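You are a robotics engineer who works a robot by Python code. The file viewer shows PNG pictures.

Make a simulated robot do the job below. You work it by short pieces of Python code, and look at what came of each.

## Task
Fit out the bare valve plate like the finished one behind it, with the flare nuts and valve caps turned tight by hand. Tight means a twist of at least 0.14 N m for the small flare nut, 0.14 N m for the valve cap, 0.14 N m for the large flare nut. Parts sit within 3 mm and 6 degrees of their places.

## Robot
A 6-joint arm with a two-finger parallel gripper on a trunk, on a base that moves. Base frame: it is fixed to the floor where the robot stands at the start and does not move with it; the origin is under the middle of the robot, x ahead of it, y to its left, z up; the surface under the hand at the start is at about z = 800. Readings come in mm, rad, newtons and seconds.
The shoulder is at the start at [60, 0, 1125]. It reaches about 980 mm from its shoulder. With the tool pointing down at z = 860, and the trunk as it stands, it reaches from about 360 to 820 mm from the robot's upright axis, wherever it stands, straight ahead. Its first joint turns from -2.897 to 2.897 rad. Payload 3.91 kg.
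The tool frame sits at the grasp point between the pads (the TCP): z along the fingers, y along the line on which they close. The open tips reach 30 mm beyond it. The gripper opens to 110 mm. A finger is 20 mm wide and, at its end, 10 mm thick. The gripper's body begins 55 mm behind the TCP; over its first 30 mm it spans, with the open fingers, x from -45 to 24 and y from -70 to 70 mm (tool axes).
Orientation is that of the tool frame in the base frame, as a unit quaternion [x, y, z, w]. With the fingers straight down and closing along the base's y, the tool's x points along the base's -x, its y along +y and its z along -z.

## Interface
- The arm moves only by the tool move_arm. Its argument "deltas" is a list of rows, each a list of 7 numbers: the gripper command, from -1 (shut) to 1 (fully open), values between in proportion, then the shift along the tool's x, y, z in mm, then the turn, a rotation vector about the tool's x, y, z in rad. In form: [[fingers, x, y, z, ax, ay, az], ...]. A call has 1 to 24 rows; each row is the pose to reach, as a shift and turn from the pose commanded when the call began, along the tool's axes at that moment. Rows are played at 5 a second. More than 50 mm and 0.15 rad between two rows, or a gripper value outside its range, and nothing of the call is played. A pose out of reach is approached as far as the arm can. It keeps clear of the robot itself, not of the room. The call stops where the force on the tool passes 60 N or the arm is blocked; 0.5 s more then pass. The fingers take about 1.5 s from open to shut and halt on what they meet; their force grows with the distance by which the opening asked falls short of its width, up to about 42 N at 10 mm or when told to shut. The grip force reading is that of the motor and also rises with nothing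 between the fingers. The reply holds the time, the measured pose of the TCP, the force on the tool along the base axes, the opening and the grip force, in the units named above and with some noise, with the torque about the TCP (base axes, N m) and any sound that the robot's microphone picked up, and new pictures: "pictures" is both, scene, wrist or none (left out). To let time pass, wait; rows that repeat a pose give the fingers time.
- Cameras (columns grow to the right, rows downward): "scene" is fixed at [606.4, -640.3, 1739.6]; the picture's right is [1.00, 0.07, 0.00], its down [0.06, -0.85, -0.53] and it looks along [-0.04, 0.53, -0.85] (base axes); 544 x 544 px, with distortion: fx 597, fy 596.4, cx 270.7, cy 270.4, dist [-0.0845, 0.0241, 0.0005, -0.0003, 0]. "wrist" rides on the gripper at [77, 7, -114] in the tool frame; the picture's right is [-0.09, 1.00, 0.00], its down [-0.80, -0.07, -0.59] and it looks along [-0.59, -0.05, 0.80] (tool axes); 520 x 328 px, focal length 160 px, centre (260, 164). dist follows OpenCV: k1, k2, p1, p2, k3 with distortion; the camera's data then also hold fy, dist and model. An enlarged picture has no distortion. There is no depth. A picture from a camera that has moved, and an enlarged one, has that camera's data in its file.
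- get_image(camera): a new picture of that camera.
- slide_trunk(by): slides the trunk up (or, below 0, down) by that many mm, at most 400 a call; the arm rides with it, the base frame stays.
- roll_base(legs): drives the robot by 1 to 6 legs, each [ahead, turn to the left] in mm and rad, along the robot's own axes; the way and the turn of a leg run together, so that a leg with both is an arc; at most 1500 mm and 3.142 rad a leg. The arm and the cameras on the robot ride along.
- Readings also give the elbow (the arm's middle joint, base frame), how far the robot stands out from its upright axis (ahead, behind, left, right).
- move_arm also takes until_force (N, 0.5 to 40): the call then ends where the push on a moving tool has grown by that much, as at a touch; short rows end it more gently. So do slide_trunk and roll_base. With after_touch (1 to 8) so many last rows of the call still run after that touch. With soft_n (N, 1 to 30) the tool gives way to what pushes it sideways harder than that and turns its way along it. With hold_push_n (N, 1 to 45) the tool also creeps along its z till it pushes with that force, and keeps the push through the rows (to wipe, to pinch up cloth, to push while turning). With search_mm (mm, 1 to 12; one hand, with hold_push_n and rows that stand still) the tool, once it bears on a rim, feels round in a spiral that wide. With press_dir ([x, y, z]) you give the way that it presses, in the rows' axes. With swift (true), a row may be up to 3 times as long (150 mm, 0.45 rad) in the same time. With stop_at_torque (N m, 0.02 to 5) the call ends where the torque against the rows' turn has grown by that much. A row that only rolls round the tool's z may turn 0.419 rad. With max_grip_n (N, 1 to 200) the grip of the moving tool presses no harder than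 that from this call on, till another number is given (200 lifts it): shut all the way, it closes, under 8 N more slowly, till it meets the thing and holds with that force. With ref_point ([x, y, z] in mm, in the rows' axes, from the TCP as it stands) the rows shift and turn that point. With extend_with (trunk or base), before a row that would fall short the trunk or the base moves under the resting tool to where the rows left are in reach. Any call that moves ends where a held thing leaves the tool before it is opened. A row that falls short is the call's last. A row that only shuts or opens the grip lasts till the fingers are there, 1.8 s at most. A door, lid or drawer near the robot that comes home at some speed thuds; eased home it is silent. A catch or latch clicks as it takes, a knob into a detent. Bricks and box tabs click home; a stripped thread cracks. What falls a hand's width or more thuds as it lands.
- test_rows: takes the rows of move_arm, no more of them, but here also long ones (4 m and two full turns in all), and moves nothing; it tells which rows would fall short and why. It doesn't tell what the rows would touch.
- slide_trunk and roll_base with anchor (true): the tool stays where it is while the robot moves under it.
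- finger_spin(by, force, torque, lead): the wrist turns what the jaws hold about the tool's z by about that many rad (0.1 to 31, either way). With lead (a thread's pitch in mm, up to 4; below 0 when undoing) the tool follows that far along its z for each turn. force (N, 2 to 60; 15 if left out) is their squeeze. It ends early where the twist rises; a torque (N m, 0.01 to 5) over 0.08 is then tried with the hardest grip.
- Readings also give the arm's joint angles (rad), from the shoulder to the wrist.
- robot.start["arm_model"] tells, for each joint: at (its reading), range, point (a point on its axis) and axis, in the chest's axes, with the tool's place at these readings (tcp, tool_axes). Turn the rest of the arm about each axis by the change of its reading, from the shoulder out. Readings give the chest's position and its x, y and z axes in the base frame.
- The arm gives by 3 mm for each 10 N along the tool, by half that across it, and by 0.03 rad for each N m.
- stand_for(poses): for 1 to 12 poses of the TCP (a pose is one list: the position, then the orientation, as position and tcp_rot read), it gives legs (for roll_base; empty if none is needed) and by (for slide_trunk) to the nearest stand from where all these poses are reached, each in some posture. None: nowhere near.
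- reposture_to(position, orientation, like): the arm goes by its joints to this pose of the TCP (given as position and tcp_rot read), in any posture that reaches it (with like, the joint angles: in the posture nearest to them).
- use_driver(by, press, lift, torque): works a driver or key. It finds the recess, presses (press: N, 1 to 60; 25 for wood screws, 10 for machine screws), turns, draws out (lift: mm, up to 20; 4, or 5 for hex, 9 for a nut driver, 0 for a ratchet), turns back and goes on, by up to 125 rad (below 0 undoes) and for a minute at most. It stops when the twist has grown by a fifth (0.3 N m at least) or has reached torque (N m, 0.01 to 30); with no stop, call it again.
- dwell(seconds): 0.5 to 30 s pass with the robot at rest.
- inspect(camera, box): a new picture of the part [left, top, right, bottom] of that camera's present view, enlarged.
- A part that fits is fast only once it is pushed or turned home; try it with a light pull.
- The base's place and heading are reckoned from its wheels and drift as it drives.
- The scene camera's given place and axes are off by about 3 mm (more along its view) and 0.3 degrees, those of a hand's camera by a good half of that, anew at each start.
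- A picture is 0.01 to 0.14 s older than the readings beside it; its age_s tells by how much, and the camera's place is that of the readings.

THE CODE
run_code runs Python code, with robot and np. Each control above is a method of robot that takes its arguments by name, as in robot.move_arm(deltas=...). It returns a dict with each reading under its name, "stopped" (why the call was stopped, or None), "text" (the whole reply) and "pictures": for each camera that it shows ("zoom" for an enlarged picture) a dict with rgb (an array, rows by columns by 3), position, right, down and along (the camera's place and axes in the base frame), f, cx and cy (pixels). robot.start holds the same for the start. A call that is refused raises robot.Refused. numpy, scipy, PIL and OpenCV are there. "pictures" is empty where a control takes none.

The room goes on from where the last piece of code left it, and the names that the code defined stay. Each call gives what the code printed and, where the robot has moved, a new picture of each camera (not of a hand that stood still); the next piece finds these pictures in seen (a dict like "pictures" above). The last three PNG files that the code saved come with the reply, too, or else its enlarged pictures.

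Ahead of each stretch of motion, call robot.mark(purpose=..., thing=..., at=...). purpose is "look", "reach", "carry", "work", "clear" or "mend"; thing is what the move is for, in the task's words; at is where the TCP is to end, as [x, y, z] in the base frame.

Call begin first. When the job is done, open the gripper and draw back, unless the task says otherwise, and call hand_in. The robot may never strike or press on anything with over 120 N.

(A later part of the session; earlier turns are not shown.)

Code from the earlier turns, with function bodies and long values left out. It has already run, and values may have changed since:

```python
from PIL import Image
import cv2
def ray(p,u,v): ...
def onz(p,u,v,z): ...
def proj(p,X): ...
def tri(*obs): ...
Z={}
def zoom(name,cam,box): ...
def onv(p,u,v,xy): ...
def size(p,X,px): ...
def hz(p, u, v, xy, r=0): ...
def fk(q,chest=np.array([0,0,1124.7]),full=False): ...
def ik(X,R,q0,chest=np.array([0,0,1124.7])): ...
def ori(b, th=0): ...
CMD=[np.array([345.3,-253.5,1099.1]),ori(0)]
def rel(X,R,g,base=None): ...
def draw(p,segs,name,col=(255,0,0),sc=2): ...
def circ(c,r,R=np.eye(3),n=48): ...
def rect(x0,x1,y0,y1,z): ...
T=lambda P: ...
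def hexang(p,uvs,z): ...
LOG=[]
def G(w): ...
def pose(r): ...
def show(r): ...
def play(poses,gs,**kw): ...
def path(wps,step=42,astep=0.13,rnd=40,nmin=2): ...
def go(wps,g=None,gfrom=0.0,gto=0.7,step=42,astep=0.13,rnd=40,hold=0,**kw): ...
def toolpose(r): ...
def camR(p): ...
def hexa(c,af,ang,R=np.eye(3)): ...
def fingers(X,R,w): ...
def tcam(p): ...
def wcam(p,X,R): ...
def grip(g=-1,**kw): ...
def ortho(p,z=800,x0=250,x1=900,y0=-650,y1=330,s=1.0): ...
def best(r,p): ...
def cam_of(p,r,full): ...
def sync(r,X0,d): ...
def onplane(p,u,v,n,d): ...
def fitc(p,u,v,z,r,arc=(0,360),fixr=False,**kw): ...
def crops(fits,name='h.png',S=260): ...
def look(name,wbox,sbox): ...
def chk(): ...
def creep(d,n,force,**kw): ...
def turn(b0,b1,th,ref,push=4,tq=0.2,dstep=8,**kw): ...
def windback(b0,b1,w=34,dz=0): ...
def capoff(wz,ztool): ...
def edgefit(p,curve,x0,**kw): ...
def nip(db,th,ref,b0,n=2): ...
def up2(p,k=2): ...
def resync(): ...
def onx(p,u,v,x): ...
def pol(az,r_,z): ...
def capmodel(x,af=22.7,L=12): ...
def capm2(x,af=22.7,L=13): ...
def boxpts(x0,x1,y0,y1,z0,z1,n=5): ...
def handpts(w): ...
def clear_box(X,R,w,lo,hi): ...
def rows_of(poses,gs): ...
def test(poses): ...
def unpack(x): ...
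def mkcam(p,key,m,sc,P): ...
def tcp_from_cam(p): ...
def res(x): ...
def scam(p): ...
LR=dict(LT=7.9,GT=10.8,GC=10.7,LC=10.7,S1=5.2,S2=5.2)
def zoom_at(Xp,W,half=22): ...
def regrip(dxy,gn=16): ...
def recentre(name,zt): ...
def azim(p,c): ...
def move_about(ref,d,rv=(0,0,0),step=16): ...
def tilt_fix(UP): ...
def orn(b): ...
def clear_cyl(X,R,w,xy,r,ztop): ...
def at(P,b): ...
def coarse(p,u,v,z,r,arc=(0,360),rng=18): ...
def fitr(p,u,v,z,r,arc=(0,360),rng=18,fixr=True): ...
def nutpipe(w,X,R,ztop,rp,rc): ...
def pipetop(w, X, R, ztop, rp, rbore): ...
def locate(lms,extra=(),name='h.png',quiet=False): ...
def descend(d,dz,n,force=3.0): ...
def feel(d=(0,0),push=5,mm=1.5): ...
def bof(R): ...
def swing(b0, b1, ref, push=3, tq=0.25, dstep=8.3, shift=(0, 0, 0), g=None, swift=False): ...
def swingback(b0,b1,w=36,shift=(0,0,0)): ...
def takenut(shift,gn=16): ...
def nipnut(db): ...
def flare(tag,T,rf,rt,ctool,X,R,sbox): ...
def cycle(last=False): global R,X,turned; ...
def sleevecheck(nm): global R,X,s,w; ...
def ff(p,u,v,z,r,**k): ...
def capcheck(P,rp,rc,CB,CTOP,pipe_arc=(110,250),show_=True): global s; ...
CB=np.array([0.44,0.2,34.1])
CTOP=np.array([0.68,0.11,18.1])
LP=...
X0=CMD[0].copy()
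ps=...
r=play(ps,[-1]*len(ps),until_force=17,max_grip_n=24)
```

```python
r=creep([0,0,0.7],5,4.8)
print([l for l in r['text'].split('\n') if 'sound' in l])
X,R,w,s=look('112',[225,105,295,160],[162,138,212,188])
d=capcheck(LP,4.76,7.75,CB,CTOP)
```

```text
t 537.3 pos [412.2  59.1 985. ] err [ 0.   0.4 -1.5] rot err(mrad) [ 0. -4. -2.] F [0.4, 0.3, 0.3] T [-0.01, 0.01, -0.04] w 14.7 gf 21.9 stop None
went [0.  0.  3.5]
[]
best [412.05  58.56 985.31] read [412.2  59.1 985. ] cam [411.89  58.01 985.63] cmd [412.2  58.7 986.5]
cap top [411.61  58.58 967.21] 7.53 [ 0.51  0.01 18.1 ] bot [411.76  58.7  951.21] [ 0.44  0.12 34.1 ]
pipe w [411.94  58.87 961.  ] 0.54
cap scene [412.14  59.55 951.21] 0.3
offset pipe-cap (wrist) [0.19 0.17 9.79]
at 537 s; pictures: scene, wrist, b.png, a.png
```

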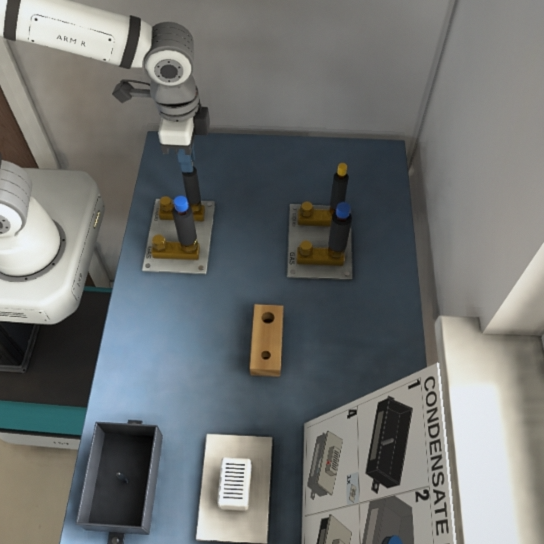

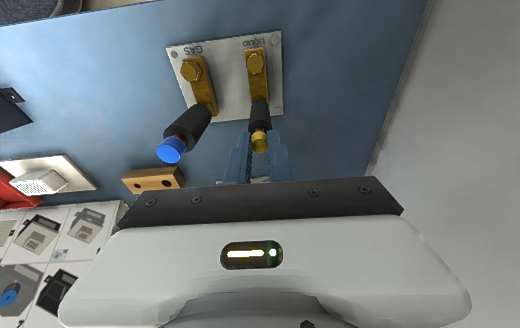

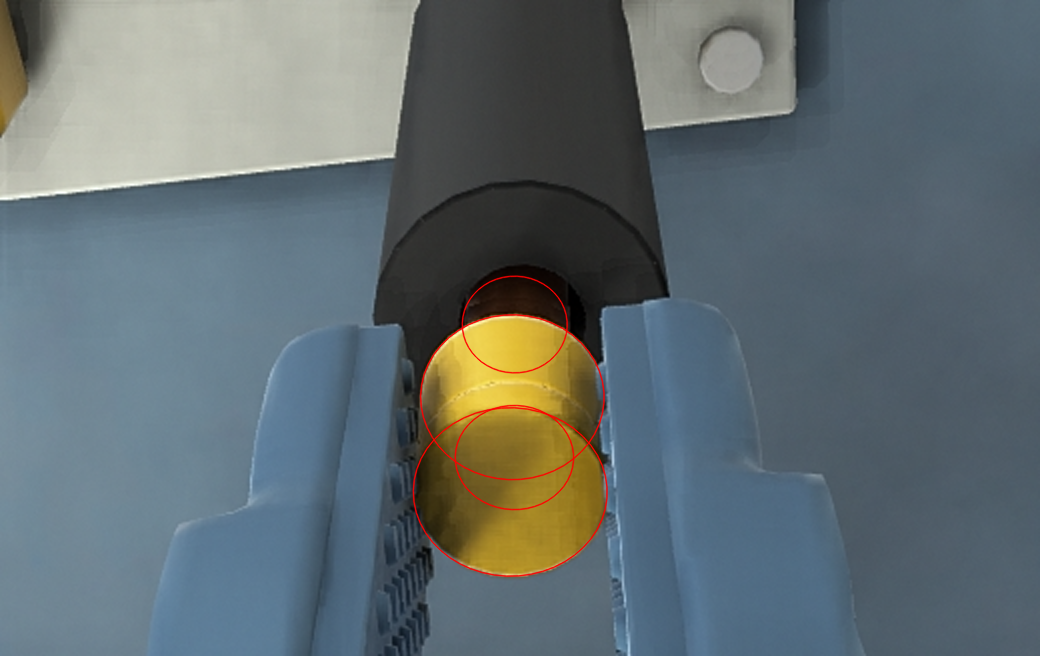

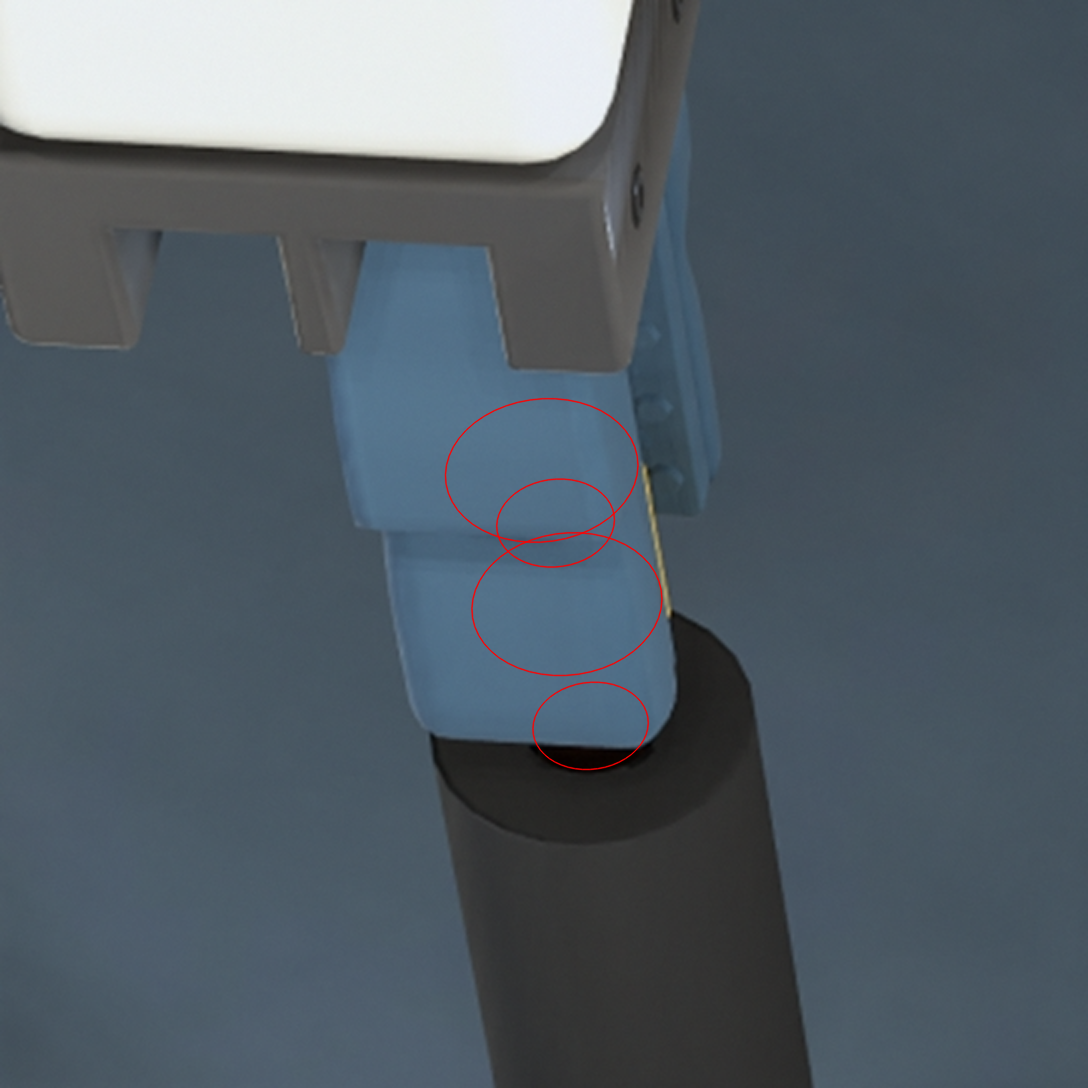

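```python
s2=scam(zoom('sb2','scene',[162,188,202,228]));fs=[]
a=ff(s2,*proj(s2,[413.5,-31,965])[0],965,10.7);b=ff(s2,*proj(s2,[413.5,-31,949])[0],949,10.9,arc=(200,370),fixr=True)
c=ff(s2,*proj(s2,[413.5,-31,936.5])[0],936.5,17.1,arc=(170,380),fixr=True)
draw(s2,[circ(a['c'],10.8),circ(b['c'],10.9),circ([413.8,-31,936.5],7.9),circ([413.8,-31,945],7.9)],'a.png')
w2=wcam(zoom('wb2','wrist',[140,120,220,170]),X,R)
a2=fitr(w2,*proj(w2,a['c'])[0],965,10.7,fixr=False);print(a2['c'],a2['r'])
print(tri((s2,*a['uv']),(w2,*a2['uv'])))
draw(w2,[circ(a2['c'],10.8),circ(a2['c']-[0,0,16],10.9),circ(a2['c']-[0,0,28.5],7.9)],'b.png')
for r_ in LOG[-16:]: print(r_['time_s'],r_['position'],r_['wrist_force'],r_['ft_torque'],r_['grip_width'],r_['stopped'] and r_['stopped'][:18])
```

```text
[413.55 -31.23 965.  ] 10.55 0.38
[413.61 -31.28 949.  ] 10.9 0.13
[413.35 -31.23 936.5 ] 17.1 0.22
[413.86 -30.75 965.  ] 10.64767405659235
(array([413.73, -30.96, 964.83]), [0.23, 0.23])
506.1 [414.8, -31.3, 1007.8] [-0.9, 1.1, 0.7] [-0.02, -0.02, 0.0] 21.5 None
507.0 [411.9, -31.8, 1000.0] [-0.3, 0.6, 0.0] [0.02, 0.02, 0.01] 21.5 None
510.1 [408.9, -31.6, 983.9] [0.3, 0.4, 1.2] [-0.02, -0.02, -0.01] 21.5 None
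512.5 [410.7, -31.0, 982.6] [0.5, 0.1, 0.6] [-0.06, -0.05, -0.01] 21.5 stopped in row 8: 
513.5 [410.8, -31.1, 982.6] [0.3, 0.1, 0.1] [-0.01, 0.0, -0.02] 21.5 stopped in row 3: 
514.3 [409.2, -31.2, 981.6] [0.2, -0.3, 0.8] [0.0, 0.01, 0.01] 36.0 None
518.0 [775.3, 206.3, 868.9] [-0.1, 0.3, 0.1] [-0.04, -0.02, 0.01] 32.2 None
519.7 [776.9, 205.8, 834.8] [0.0, -0.1, 0.2] [-0.02, -0.01, -0.04] 29.0 None
521.5 [776.0, 208.0, 834.9] [-0.4, -1.2, 0.3] [0.0, 0.01, -0.02] 15.2 None
524.8 [413.3, 56.4, 1008.9] [0.2, 0.0, 0.0] [0.01, 0.02, -0.01] 15.2 None
526.0 [412.0, 59.5, 997.2] [-0.3, 0.1, 0.8] [-0.02, 0.0, 0.02] 15.2 None
528.9 [411.4, 57.6, 985.3] [-0.3, -0.2, 0.8] [0.0, 0.02, -0.02] 15.2 None
531.3 [412.3, 57.4, 982.7] [-0.1, 0.4, 3.6] [0.01, 0.04, 0.01] 15.2 stopped in row 9: 
532.7 [412.4, 58.5, 987.0] [0.0, 0.0, -1.0] [-0.01, 0.01, -0.02] 15.1 None
536.0 [411.3, 57.3, 983.0] [0.2, 0.2, 2.3] [0.0, 0.0, 0.01] 14.7 stopped in row 13:
537.3 [412.2, 59.1, 985.0] [0.4, 0.3, 0.3] [-0.01, 0.01, -0.04] 14.7 None
at 537 s; pictures: a.png, b.png
```

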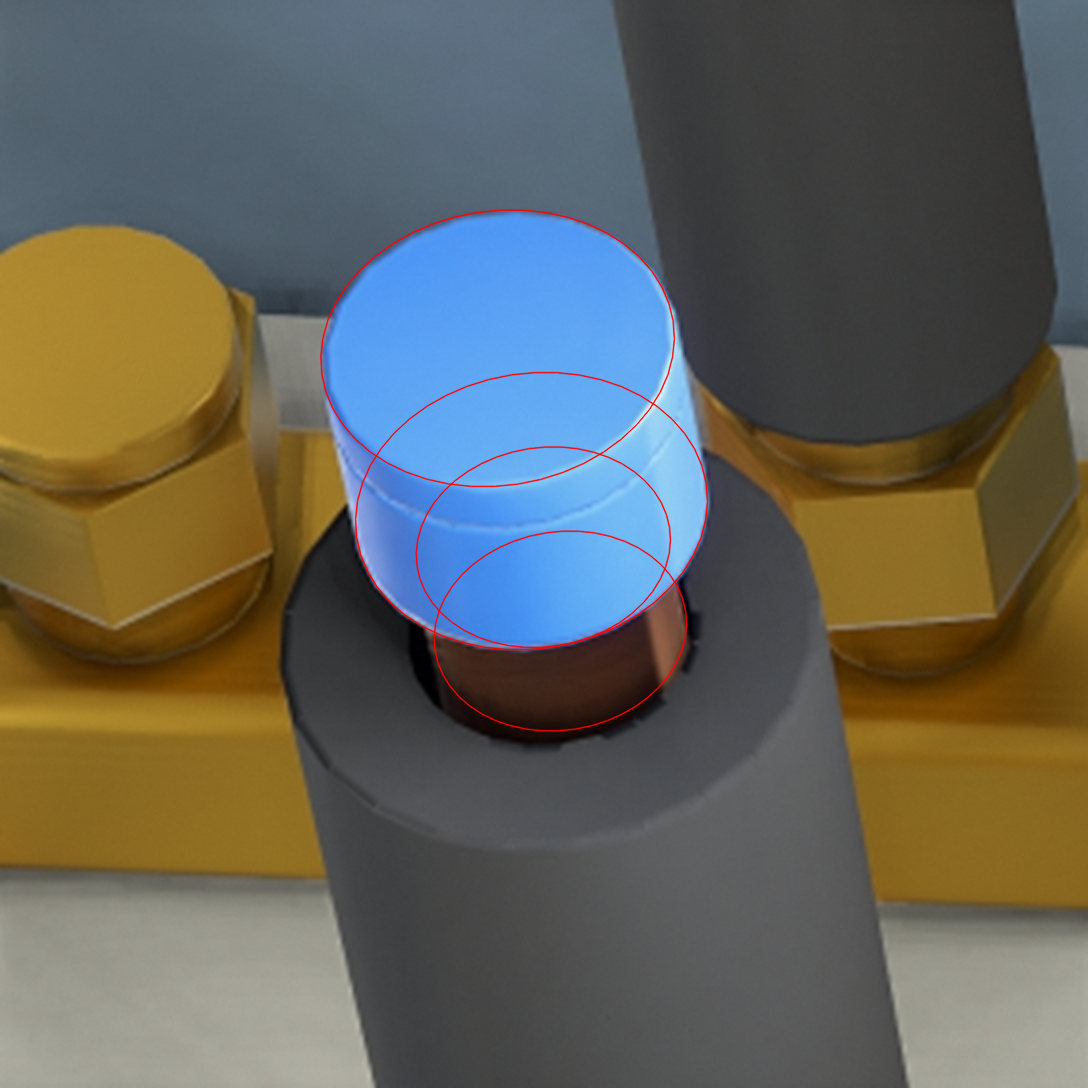

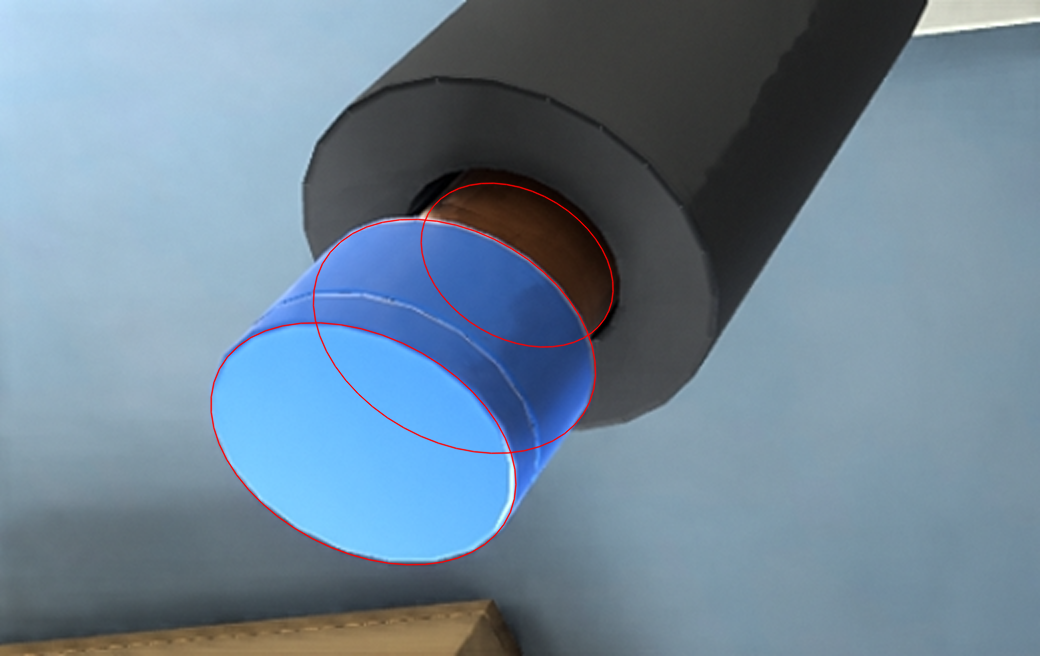

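```python
def enh(im,g=0.45): return (255*(im/255.)**g).astype(np.uint8)
ks=['107','108','109','110','111','112']
ims=[cv2.resize(enh(Z['w'+k]['rgb'][95:185,200:320]),None,fx=3,fy=3,interpolation=cv2.INTER_CUBIC) for k in ks]
Image.fromarray(np.vstack([np.hstack(ims[:3]),np.hstack(ims[3:])])).save('a.png')
ims=[cv2.resize(enh(Z['s'+k]['rgb'][295:430,205:385]),None,fx=2,fy=2,interpolation=cv2.INTER_CUBIC) for k in ks]
Image.fromarray(np.vstack([np.hstack(ims[:3]),np.hstack(ims[3:])])).save('b.png')
```

```text
at 537 s; pictures: a.png, b.png
```

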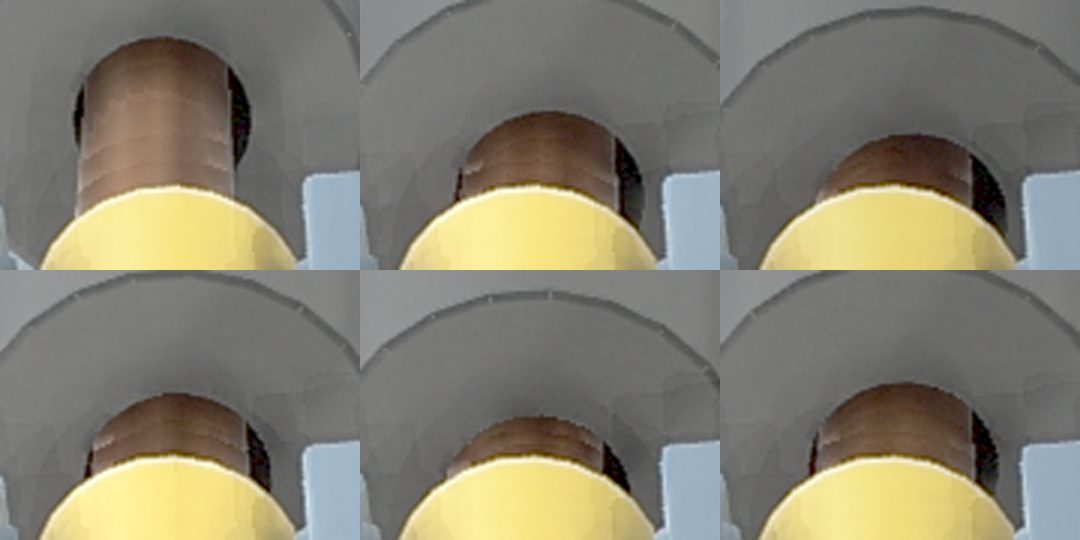

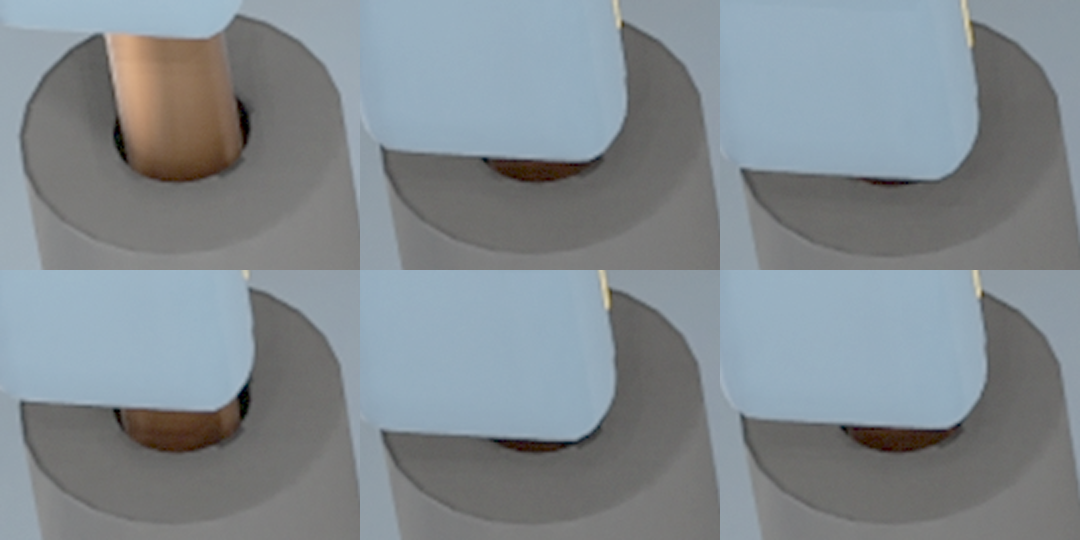

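```python
robot.mark(purpose='work',thing='yellow end cap',at=[412.2,58.7,982.5])
X0=CMD[0].copy();X0[2]=983.5
r=play([(X0,CMD[1])]*2,[-1,-1],max_grip_n=32);show(r)
r=play([(X0,CMD[1])]*9,[-1]*9,hold_push_n=25)
print(r['text'][:900])
```

```text
t 537.9 pos [410.3  56.9 983. ] err [-1.9 -1.8 -0.5] rot err(mrad) [ 2. -4. -2.] F [0.0, -1.0, 2.3] T [0.02, -0.01, 0.0] w 14.0 gf 41.7 stop None
time_s: 539.8
position: [411.3, 57.2, 982.6]
tcp_rot: [0.001, 1.0, 0.002, 0.004]
wrist_force: [-0.6, 0.1, 24.2]
mean force: [-0.07, 0.3, 21.79]
ft_torque: [0.02, 0.0, 0.0]
grip_width: 14.0
grip_force: 42.1
joint angles: [-0.161, -0.084, 0.0, 2.086, 0.002, 1.133, 0.161]
elbow: [64.9, -0.6, 1303.3]
joints allow a turn about the tool's z of: [2.793, -3.142]
trunk travel left (down, up): [-330.0, 280.0]
robot x, y, heading: [0.0, 1.5, 0.002]
stands out: [457.0, 260.0, 263.0, 263.0]
chest position: [-1.0, 0.8, 905.3]
chest axes: [[1.0, 0.0001, 0.0012], [-0.0001, 1.0, 0.0001], [-0.0012, -0.0001, 1.0]]
at 540 s; pictures: scene, wrist
```

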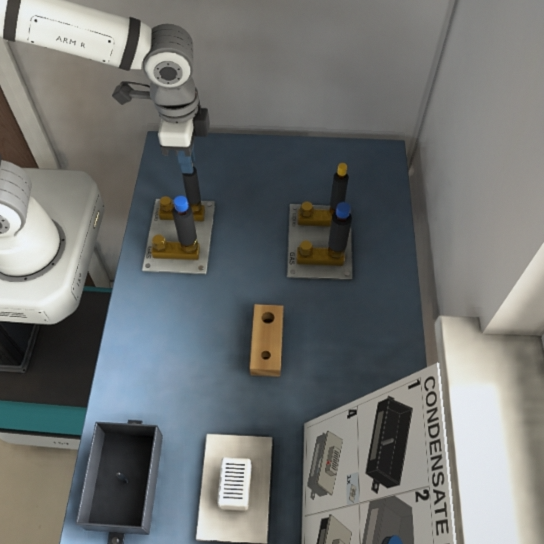

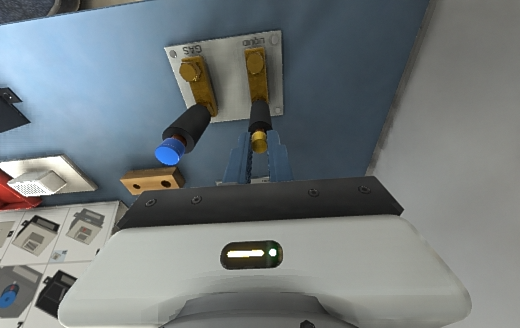

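```python
X0=CMD[0].copy()
r=play([(X0+[0,0,k],CMD[1]) for k in (2.5,5,6.5,6.5,6.5)],[-1]*5);show(r)
print([l for l in r['text'].split('\n') if 'sound' in l or 'mean' in l])
X,R,w,s=look('113',[225,105,295,160],[162,138,212,188])
d=capcheck(LP,4.76,7.75,CB,CTOP)
```

```text
t 540.9 pos [411.5  57.4 983. ] err [-0.7 -1.3 -7. ] rot err(mrad) [ 2. -2. -2.] F [-0.1, 0.4, 7.1] T [0.01, 0.02, 0.02] w 14.0 gf 42.2 stop None
['mean force: [-0.36, 0.39, 7.12]']
best [412.42  57.73 982.89] read [411.5  57.4 983. ] cam [413.35  58.07 982.78] cmd [412.2  58.7 990. ]
cap top [411.95  57.69 964.79] 7.52 [ 0.51 -0.04 18.1 ] bot [412.07  57.84 948.79] [ 0.43  0.13 34.1 ]
pipe w [411.09  58.3  961.  ] 0.38
cap scene [412.51  57.94 948.79] 0.37
offset pipe-cap (wrist) [-0.98  0.45 12.21]
at 541 s; pictures: scene, wrist, b.png, a.png
```

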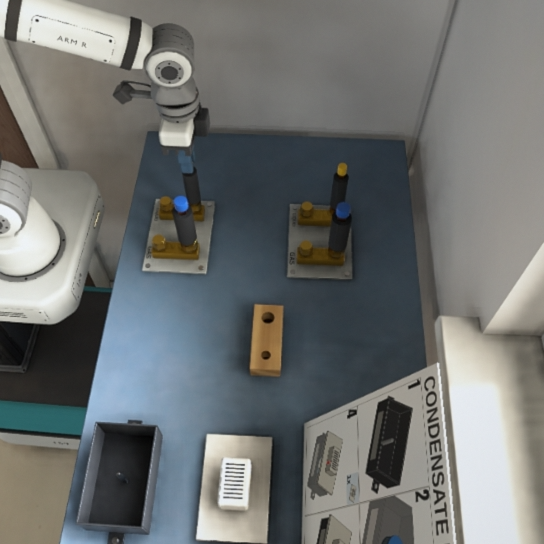

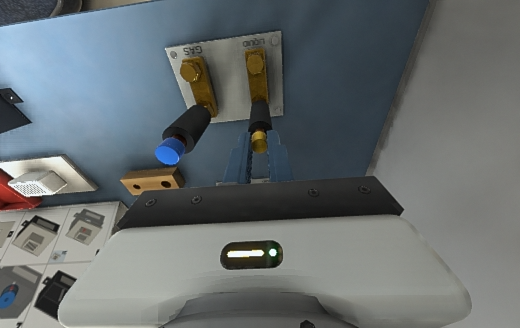

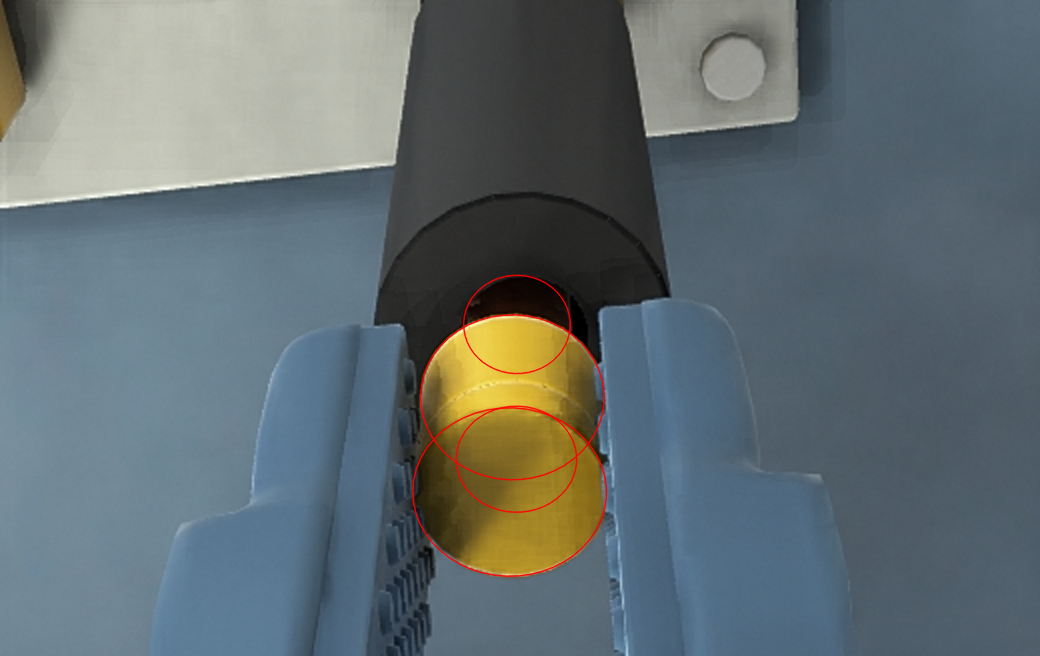

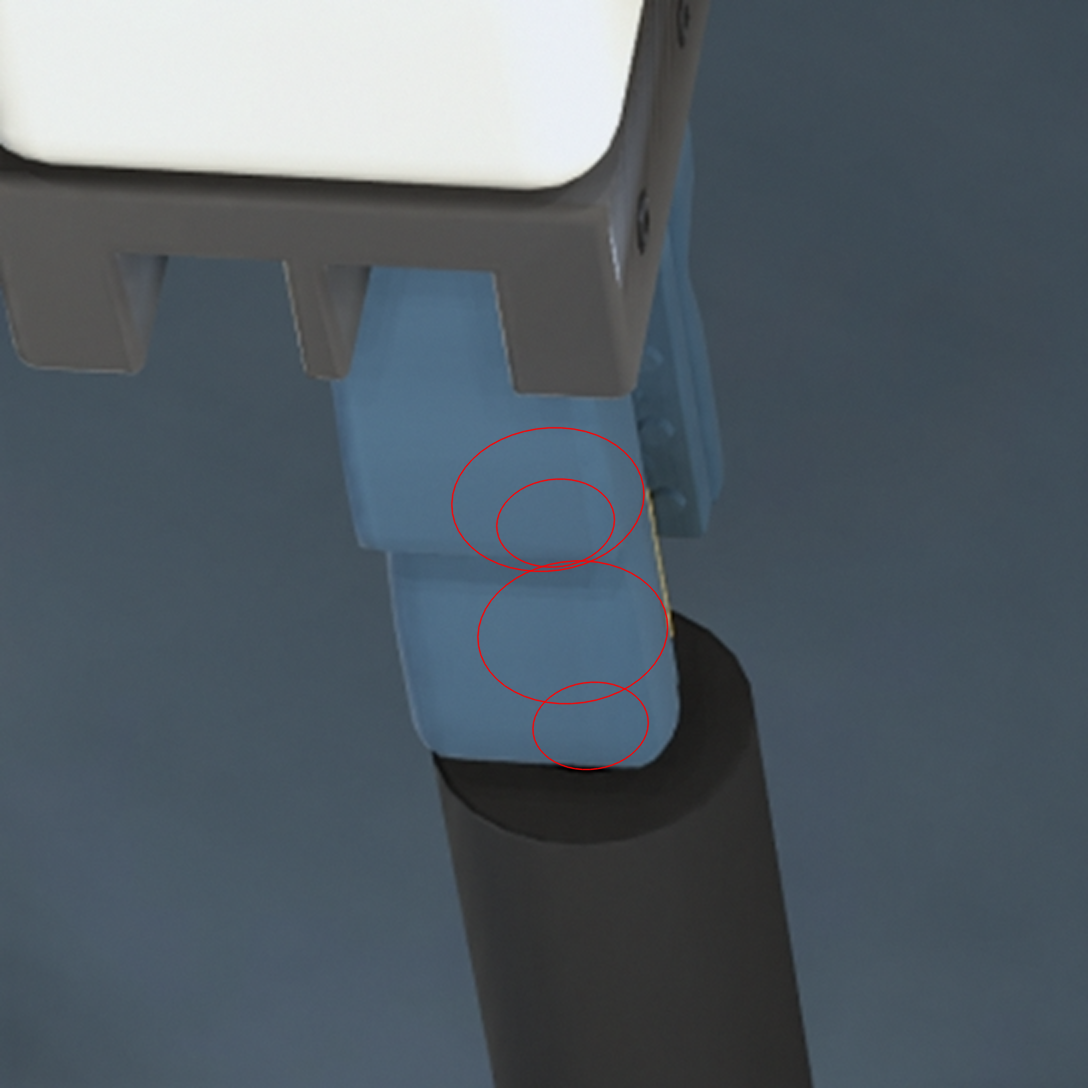

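```python
X0=CMD[0].copy()
r=play([(X0+[0,0,k],CMD[1]) for k in (2,3.5,4.5,4.5,4.5,4.5)],[-1]*6);show(r)
print([l for l in r['text'].split('\n') if 'sound' in l or 'mean' in l])
X,R,w,s=look('114',[225,105,295,160],[162,138,212,188])
d=capcheck(LP,4.76,7.75,CB,CTOP)
```

```text
t 542.2 pos [412.   57.3 983.3] err [ -0.2  -1.4 -11.2] rot err(mrad) [ 2.  0. -2.] F [-0.5, 0.5, 0.3] T [-0.02, 0.01, 0.01] w 14.0 gf 41.9 stop None
['mean force: [-0.17, -0.23, 0.46]']
best [412.23  57.81 983.86] read [412.   57.3 983.3] cam [412.46  58.33 984.41] cmd [412.2  58.7 994.5]
cap top [411.76  57.78 965.76] 7.52 [ 0.5  -0.04 18.1 ] bot [411.86  57.95 949.76] [ 0.42  0.12 34.1 ]
pipe w [411.34  58.32 961.  ] 0.46
cap scene [412.58  56.86 949.76] 0.28
offset pipe-cap (wrist) [-0.51  0.37 11.24]
at 542 s; pictures: scene, wrist, b.png, a.png
```

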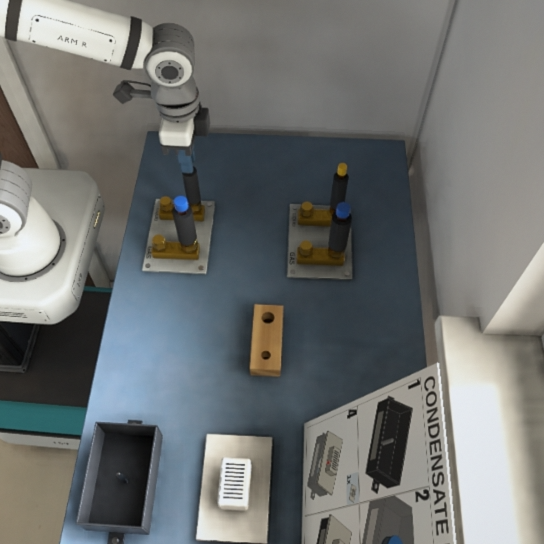

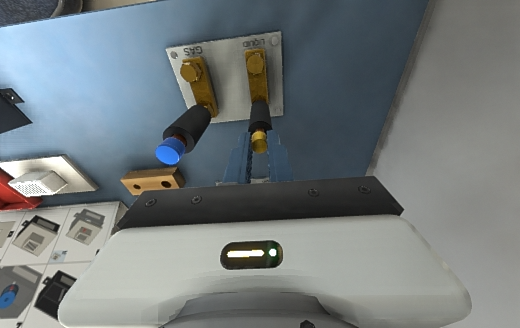

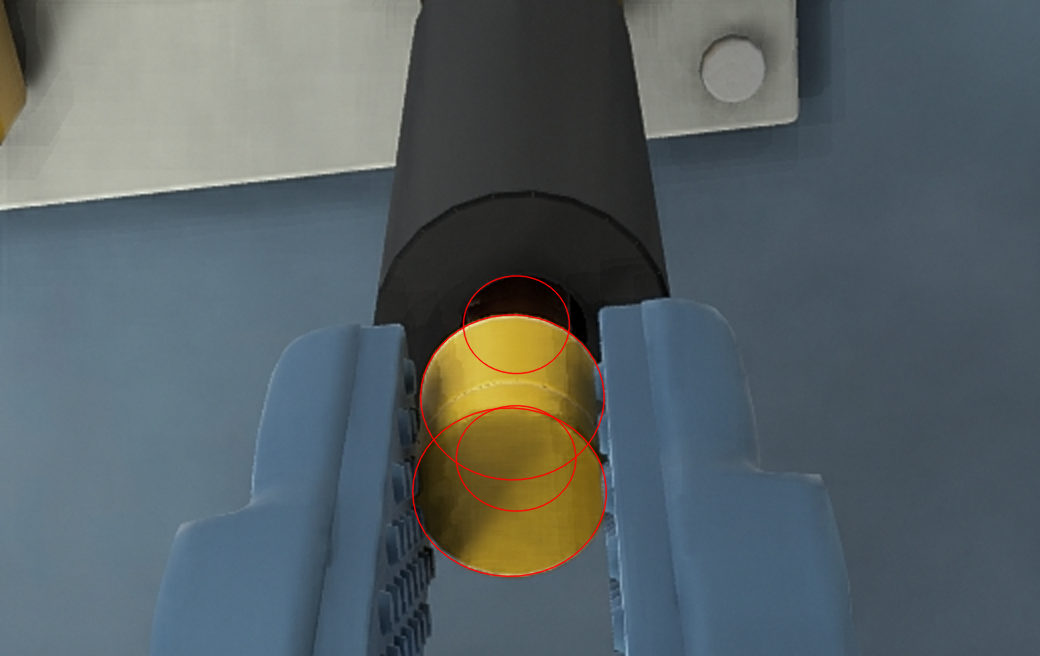

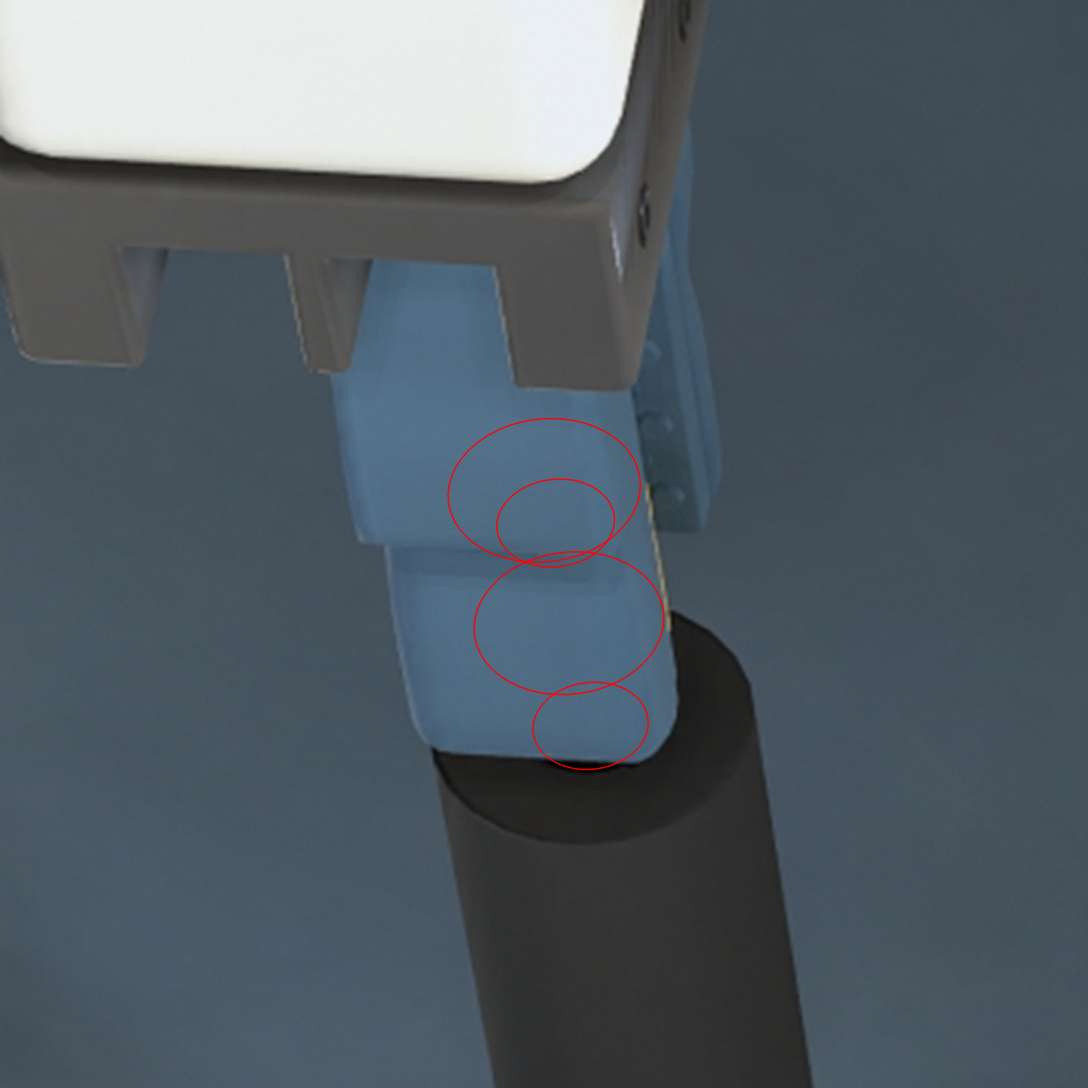

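```python
X0=CMD[0].copy()
r=play([(X0+[0,0,k],CMD[1]) for k in (1.5,2.5,2.5,2.5,2.5)],[-1]*5);show(r)
print([l for l in r['text'].split('\n') if 'sound' in l or 'mean' in l])
X,R,w,s=look('115',[225,105,295,160],[162,138,212,188])
d=capcheck(LP,4.76,7.75,CB,CTOP)
```

```text
t 543.3 pos [411.7  57.5 985.8] err [ -0.5  -1.2 -11.2] rot err(mrad) [ 2.  0. -2.] F [0.2, -0.3, 0.3] T [-0.02, 0.0, -0.01] w 14.0 gf 42.0 stop None
['mean force: [0.39, -0.08, 0.13]']
best [411.18  57.66 985.73] read [411.7  57.5 985.8] cam [410.66  57.82 985.66] cmd [412.2  58.7 997. ]
cap top [410.69  57.6  967.63] 7.52 [ 0.51 -0.05 18.1 ] bot [410.78  57.77 951.63] [ 0.42  0.12 34.1 ]
pipe w [411.24  58.06 961.  ] 0.46
cap scene [411.54  58.04 951.63] 0.24
offset pipe-cap (wrist) [0.46 0.3  9.37]
at 543 s; pictures: scene, wrist, b.png, a.png
```

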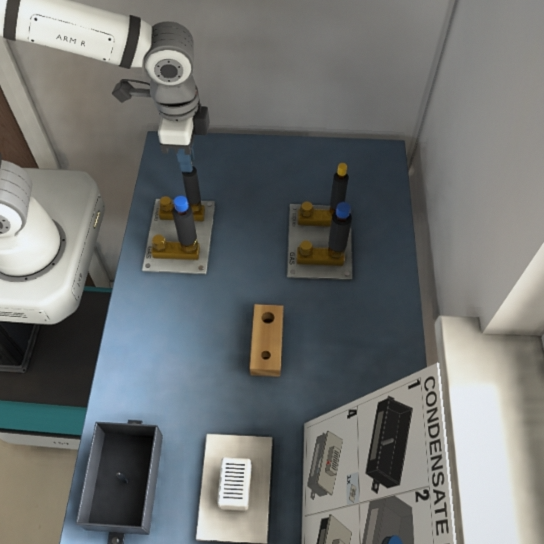

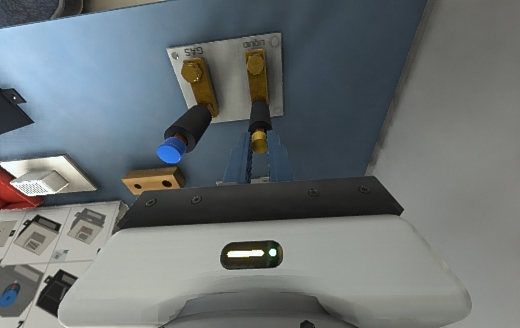

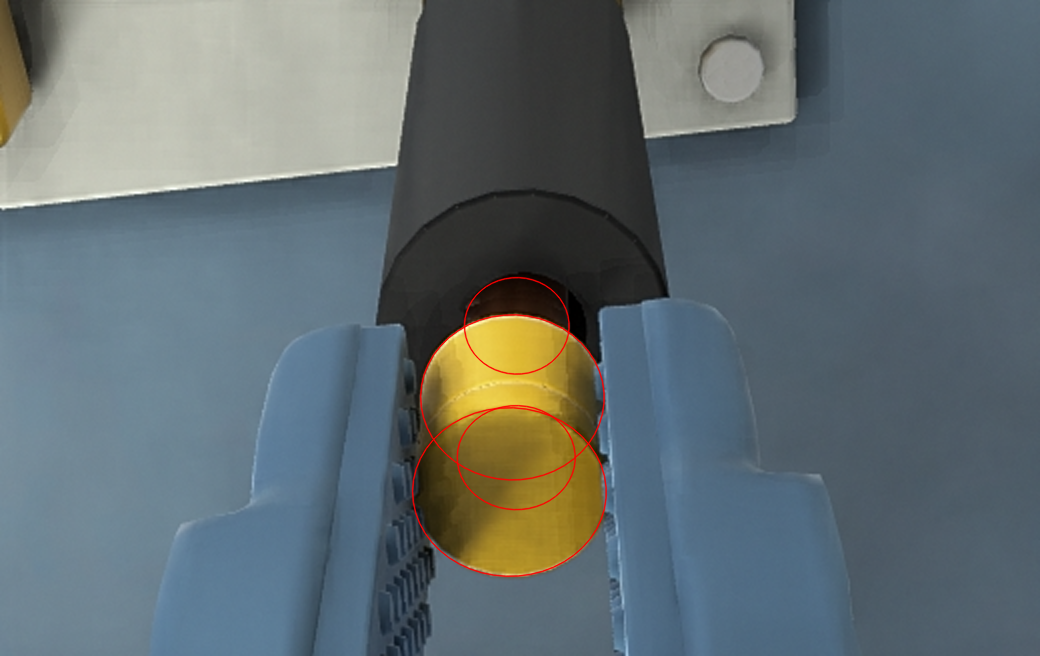

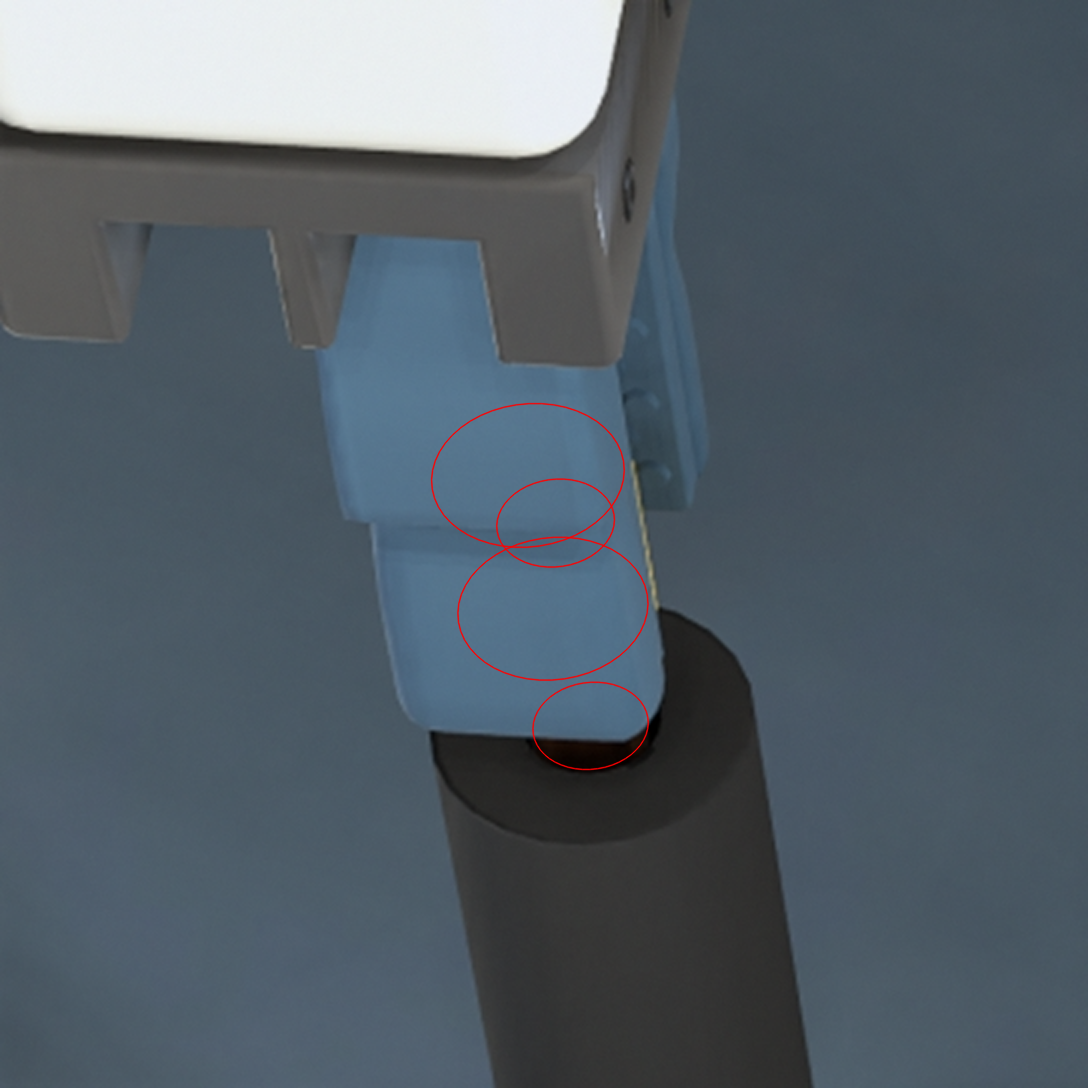

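```python
CMD[0][2]=985.8
robot.mark(purpose='work',thing='yellow end cap',at=[412.2,58.7,983])
r=descend((0.4,0.7),7,7,force=6.0)
robot.mark(purpose='clear',thing='yellow end cap',at=[425,50,1110])
r=grip(G(40))
r=go([(CMD[0]+[0,0,45],ori(0)),([425,50,1110],ori(0))],g=G(80),gfrom=0.3,gto=1.0,step=35,rnd=25,hold=1)
X,R,w,s=look('116',[170,40,330,165],[135,150,235,280])
```

```text
t 545.4 pos [412.7  57.1 982.2] err [ 0.1 -2.3  0. ] rot err(mrad) [ 2.  0. -2.] F [0.4, 0.5, 2.2] T [0.01, 0.0, 0.0] w 14.0 gf 42.2 stop stopped in row 7: the force on the tool changed by as much as was asked; the commanded pose now lies on the row's line, as far along as the tool got
t 546.1 pos [412.7  57.2 982. ] err [ 0.1 -2.2 -0.2] rot err(mrad) [ 2.  0. -2.] F [0.2, 0.4, -0.5] T [-0.01, -0.03, -0.02] w 40.0 gf 0.0 stop None
t 547.6 pos [ 425.5   48.4 1108.4] err [ 0.5 -1.6 -1.6] rot err(mrad) [ 4. -4. -2.] F [-0.3, -0.2, 1.0] T [0.02, 0.0, 0.0] w 80.0 gf 0.0 stop None
best [ 425.33   47.62 1108.25] read [ 425.5   48.4 1108.4] cam [ 425.16   46.84 1108.1 ] cmd [ 425.   50. 1110.]
at 548 s; pictures: scene, wrist, 846_zoom.png, 847_zoom.png
```

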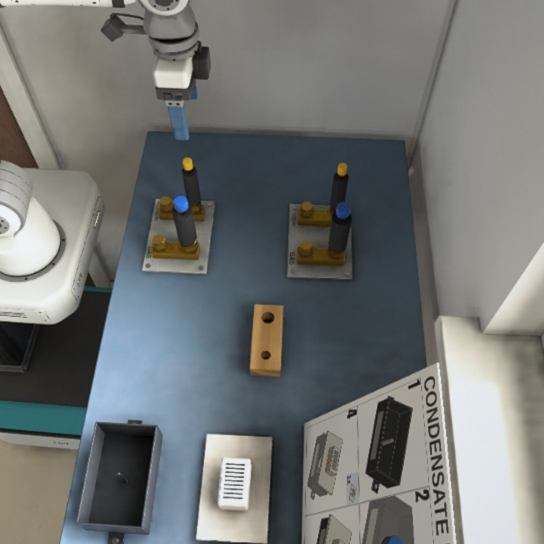

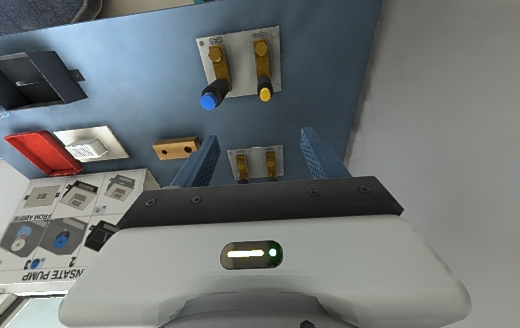

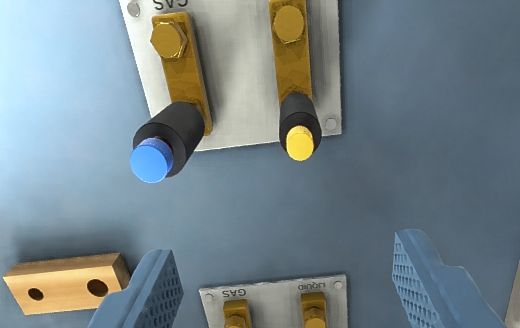

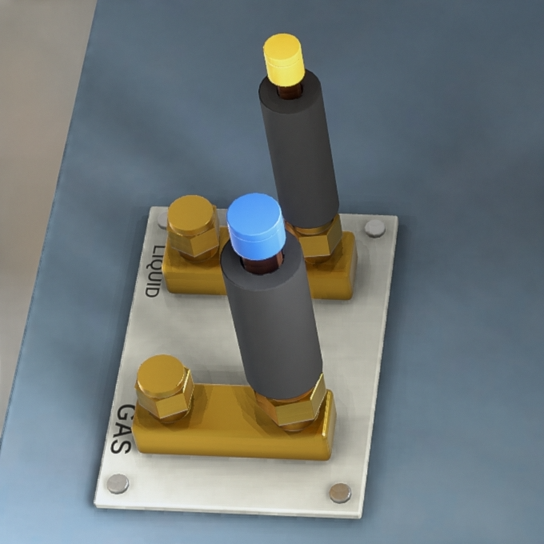

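```python
off=np.array([270.4,4.85,0]);fs=[]
S_=scam(robot.get_image(camera='scene')['pictures']['scene'])
def sfit(c,r,arc):
    uv=proj(S_,c)[0];b=[int(uv[0]-22),int(uv[1]-22),int(uv[0]+22),int(uv[1]+22)]
    p=scam(robot.inspect(camera='scene',box=b)['pictures']['zoom'])
    f=fitr(p,*proj(p,c)[0],c[2],r,arc=arc,rng=14);fs.append(f);return f['c']
items=[('yellow top',[411.8,58.5,965],7.65,(0,360),(0,360)),('yellow foot',[411.8,58.5,949],7.75,(200,360),(180,340)),
('blue top',[413.6,-31.2,965],10.7,(0,360),(0,360)),('blue foot',[413.6,-31.2,949],10.9,(200,360),(180,340)),
('small sleeve top',[411.8,58.9,936.6],13.5,(160,390),(160,390)),('large sleeve top',[413.5,-31.2,936.6],17.1,(170,380),(170,380)),
('large sleeve foot',[413.7,-31.2,859],17.1,(200,350),(190,340)),
('gas valve cap',[357.9,-32.3,849.7],LR['GC'],(0,180),(0,180)),('liquid valve cap',[356,57.8,849.7],LR['LC'],(0,180),(0,180))]
for n,c,r_,a1,a2 in items:
    c=np.array(c,float);p1=sfit(c,r_,a1);p2=sfit(c+off,r_,a2);print(n,p1,'minus twin',(p1+off-p2)[:2])
crops(fs,'h.png',S=200)
a=zoom('e1','scene',[130,150,230,280]);b=zoom('e2','scene',[272,155,372,285])
Image.fromarray(np.hstack([a['rgb'],b['rgb']])).save('a.png')
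S0_=robot.start['pictures']['scene']['rgb'];Image.fromarray(np.hstack([S0_,robot.get_image(camera='scene')['pictures']['scene']['rgb']])).save('b.png')
```

```text
yellow top [412.05  57.72 965.  ] minus twin [ 0.31 -0.77]
yellow foot [412.18  57.73 949.  ] minus twin [ 0.47 -1.06]
blue top [413.77 -31.41 965.  ] minus twin [ 0.39 -0.29]
blue foot [413.49 -31.15 949.  ] minus twin [ 0.15 -0.08]
small sleeve top [412.06  59.13 936.6 ] minus twin [0.3  0.14]
large sleeve top [413.01 -30.32 936.6 ] minus twin [-0.48  0.35]
large sleeve foot [413.17 -31.12 859.  ] minus twin [-0.23 -0.07]
gas valve cap [357.83 -32.   849.7 ] minus twin [0.36 0.  ]
liquid valve cap [356.18  58.02 849.7 ] minus twin [ 0.46 -0.13]
at 548 s; pictures: h.png, a.png, b.png
```

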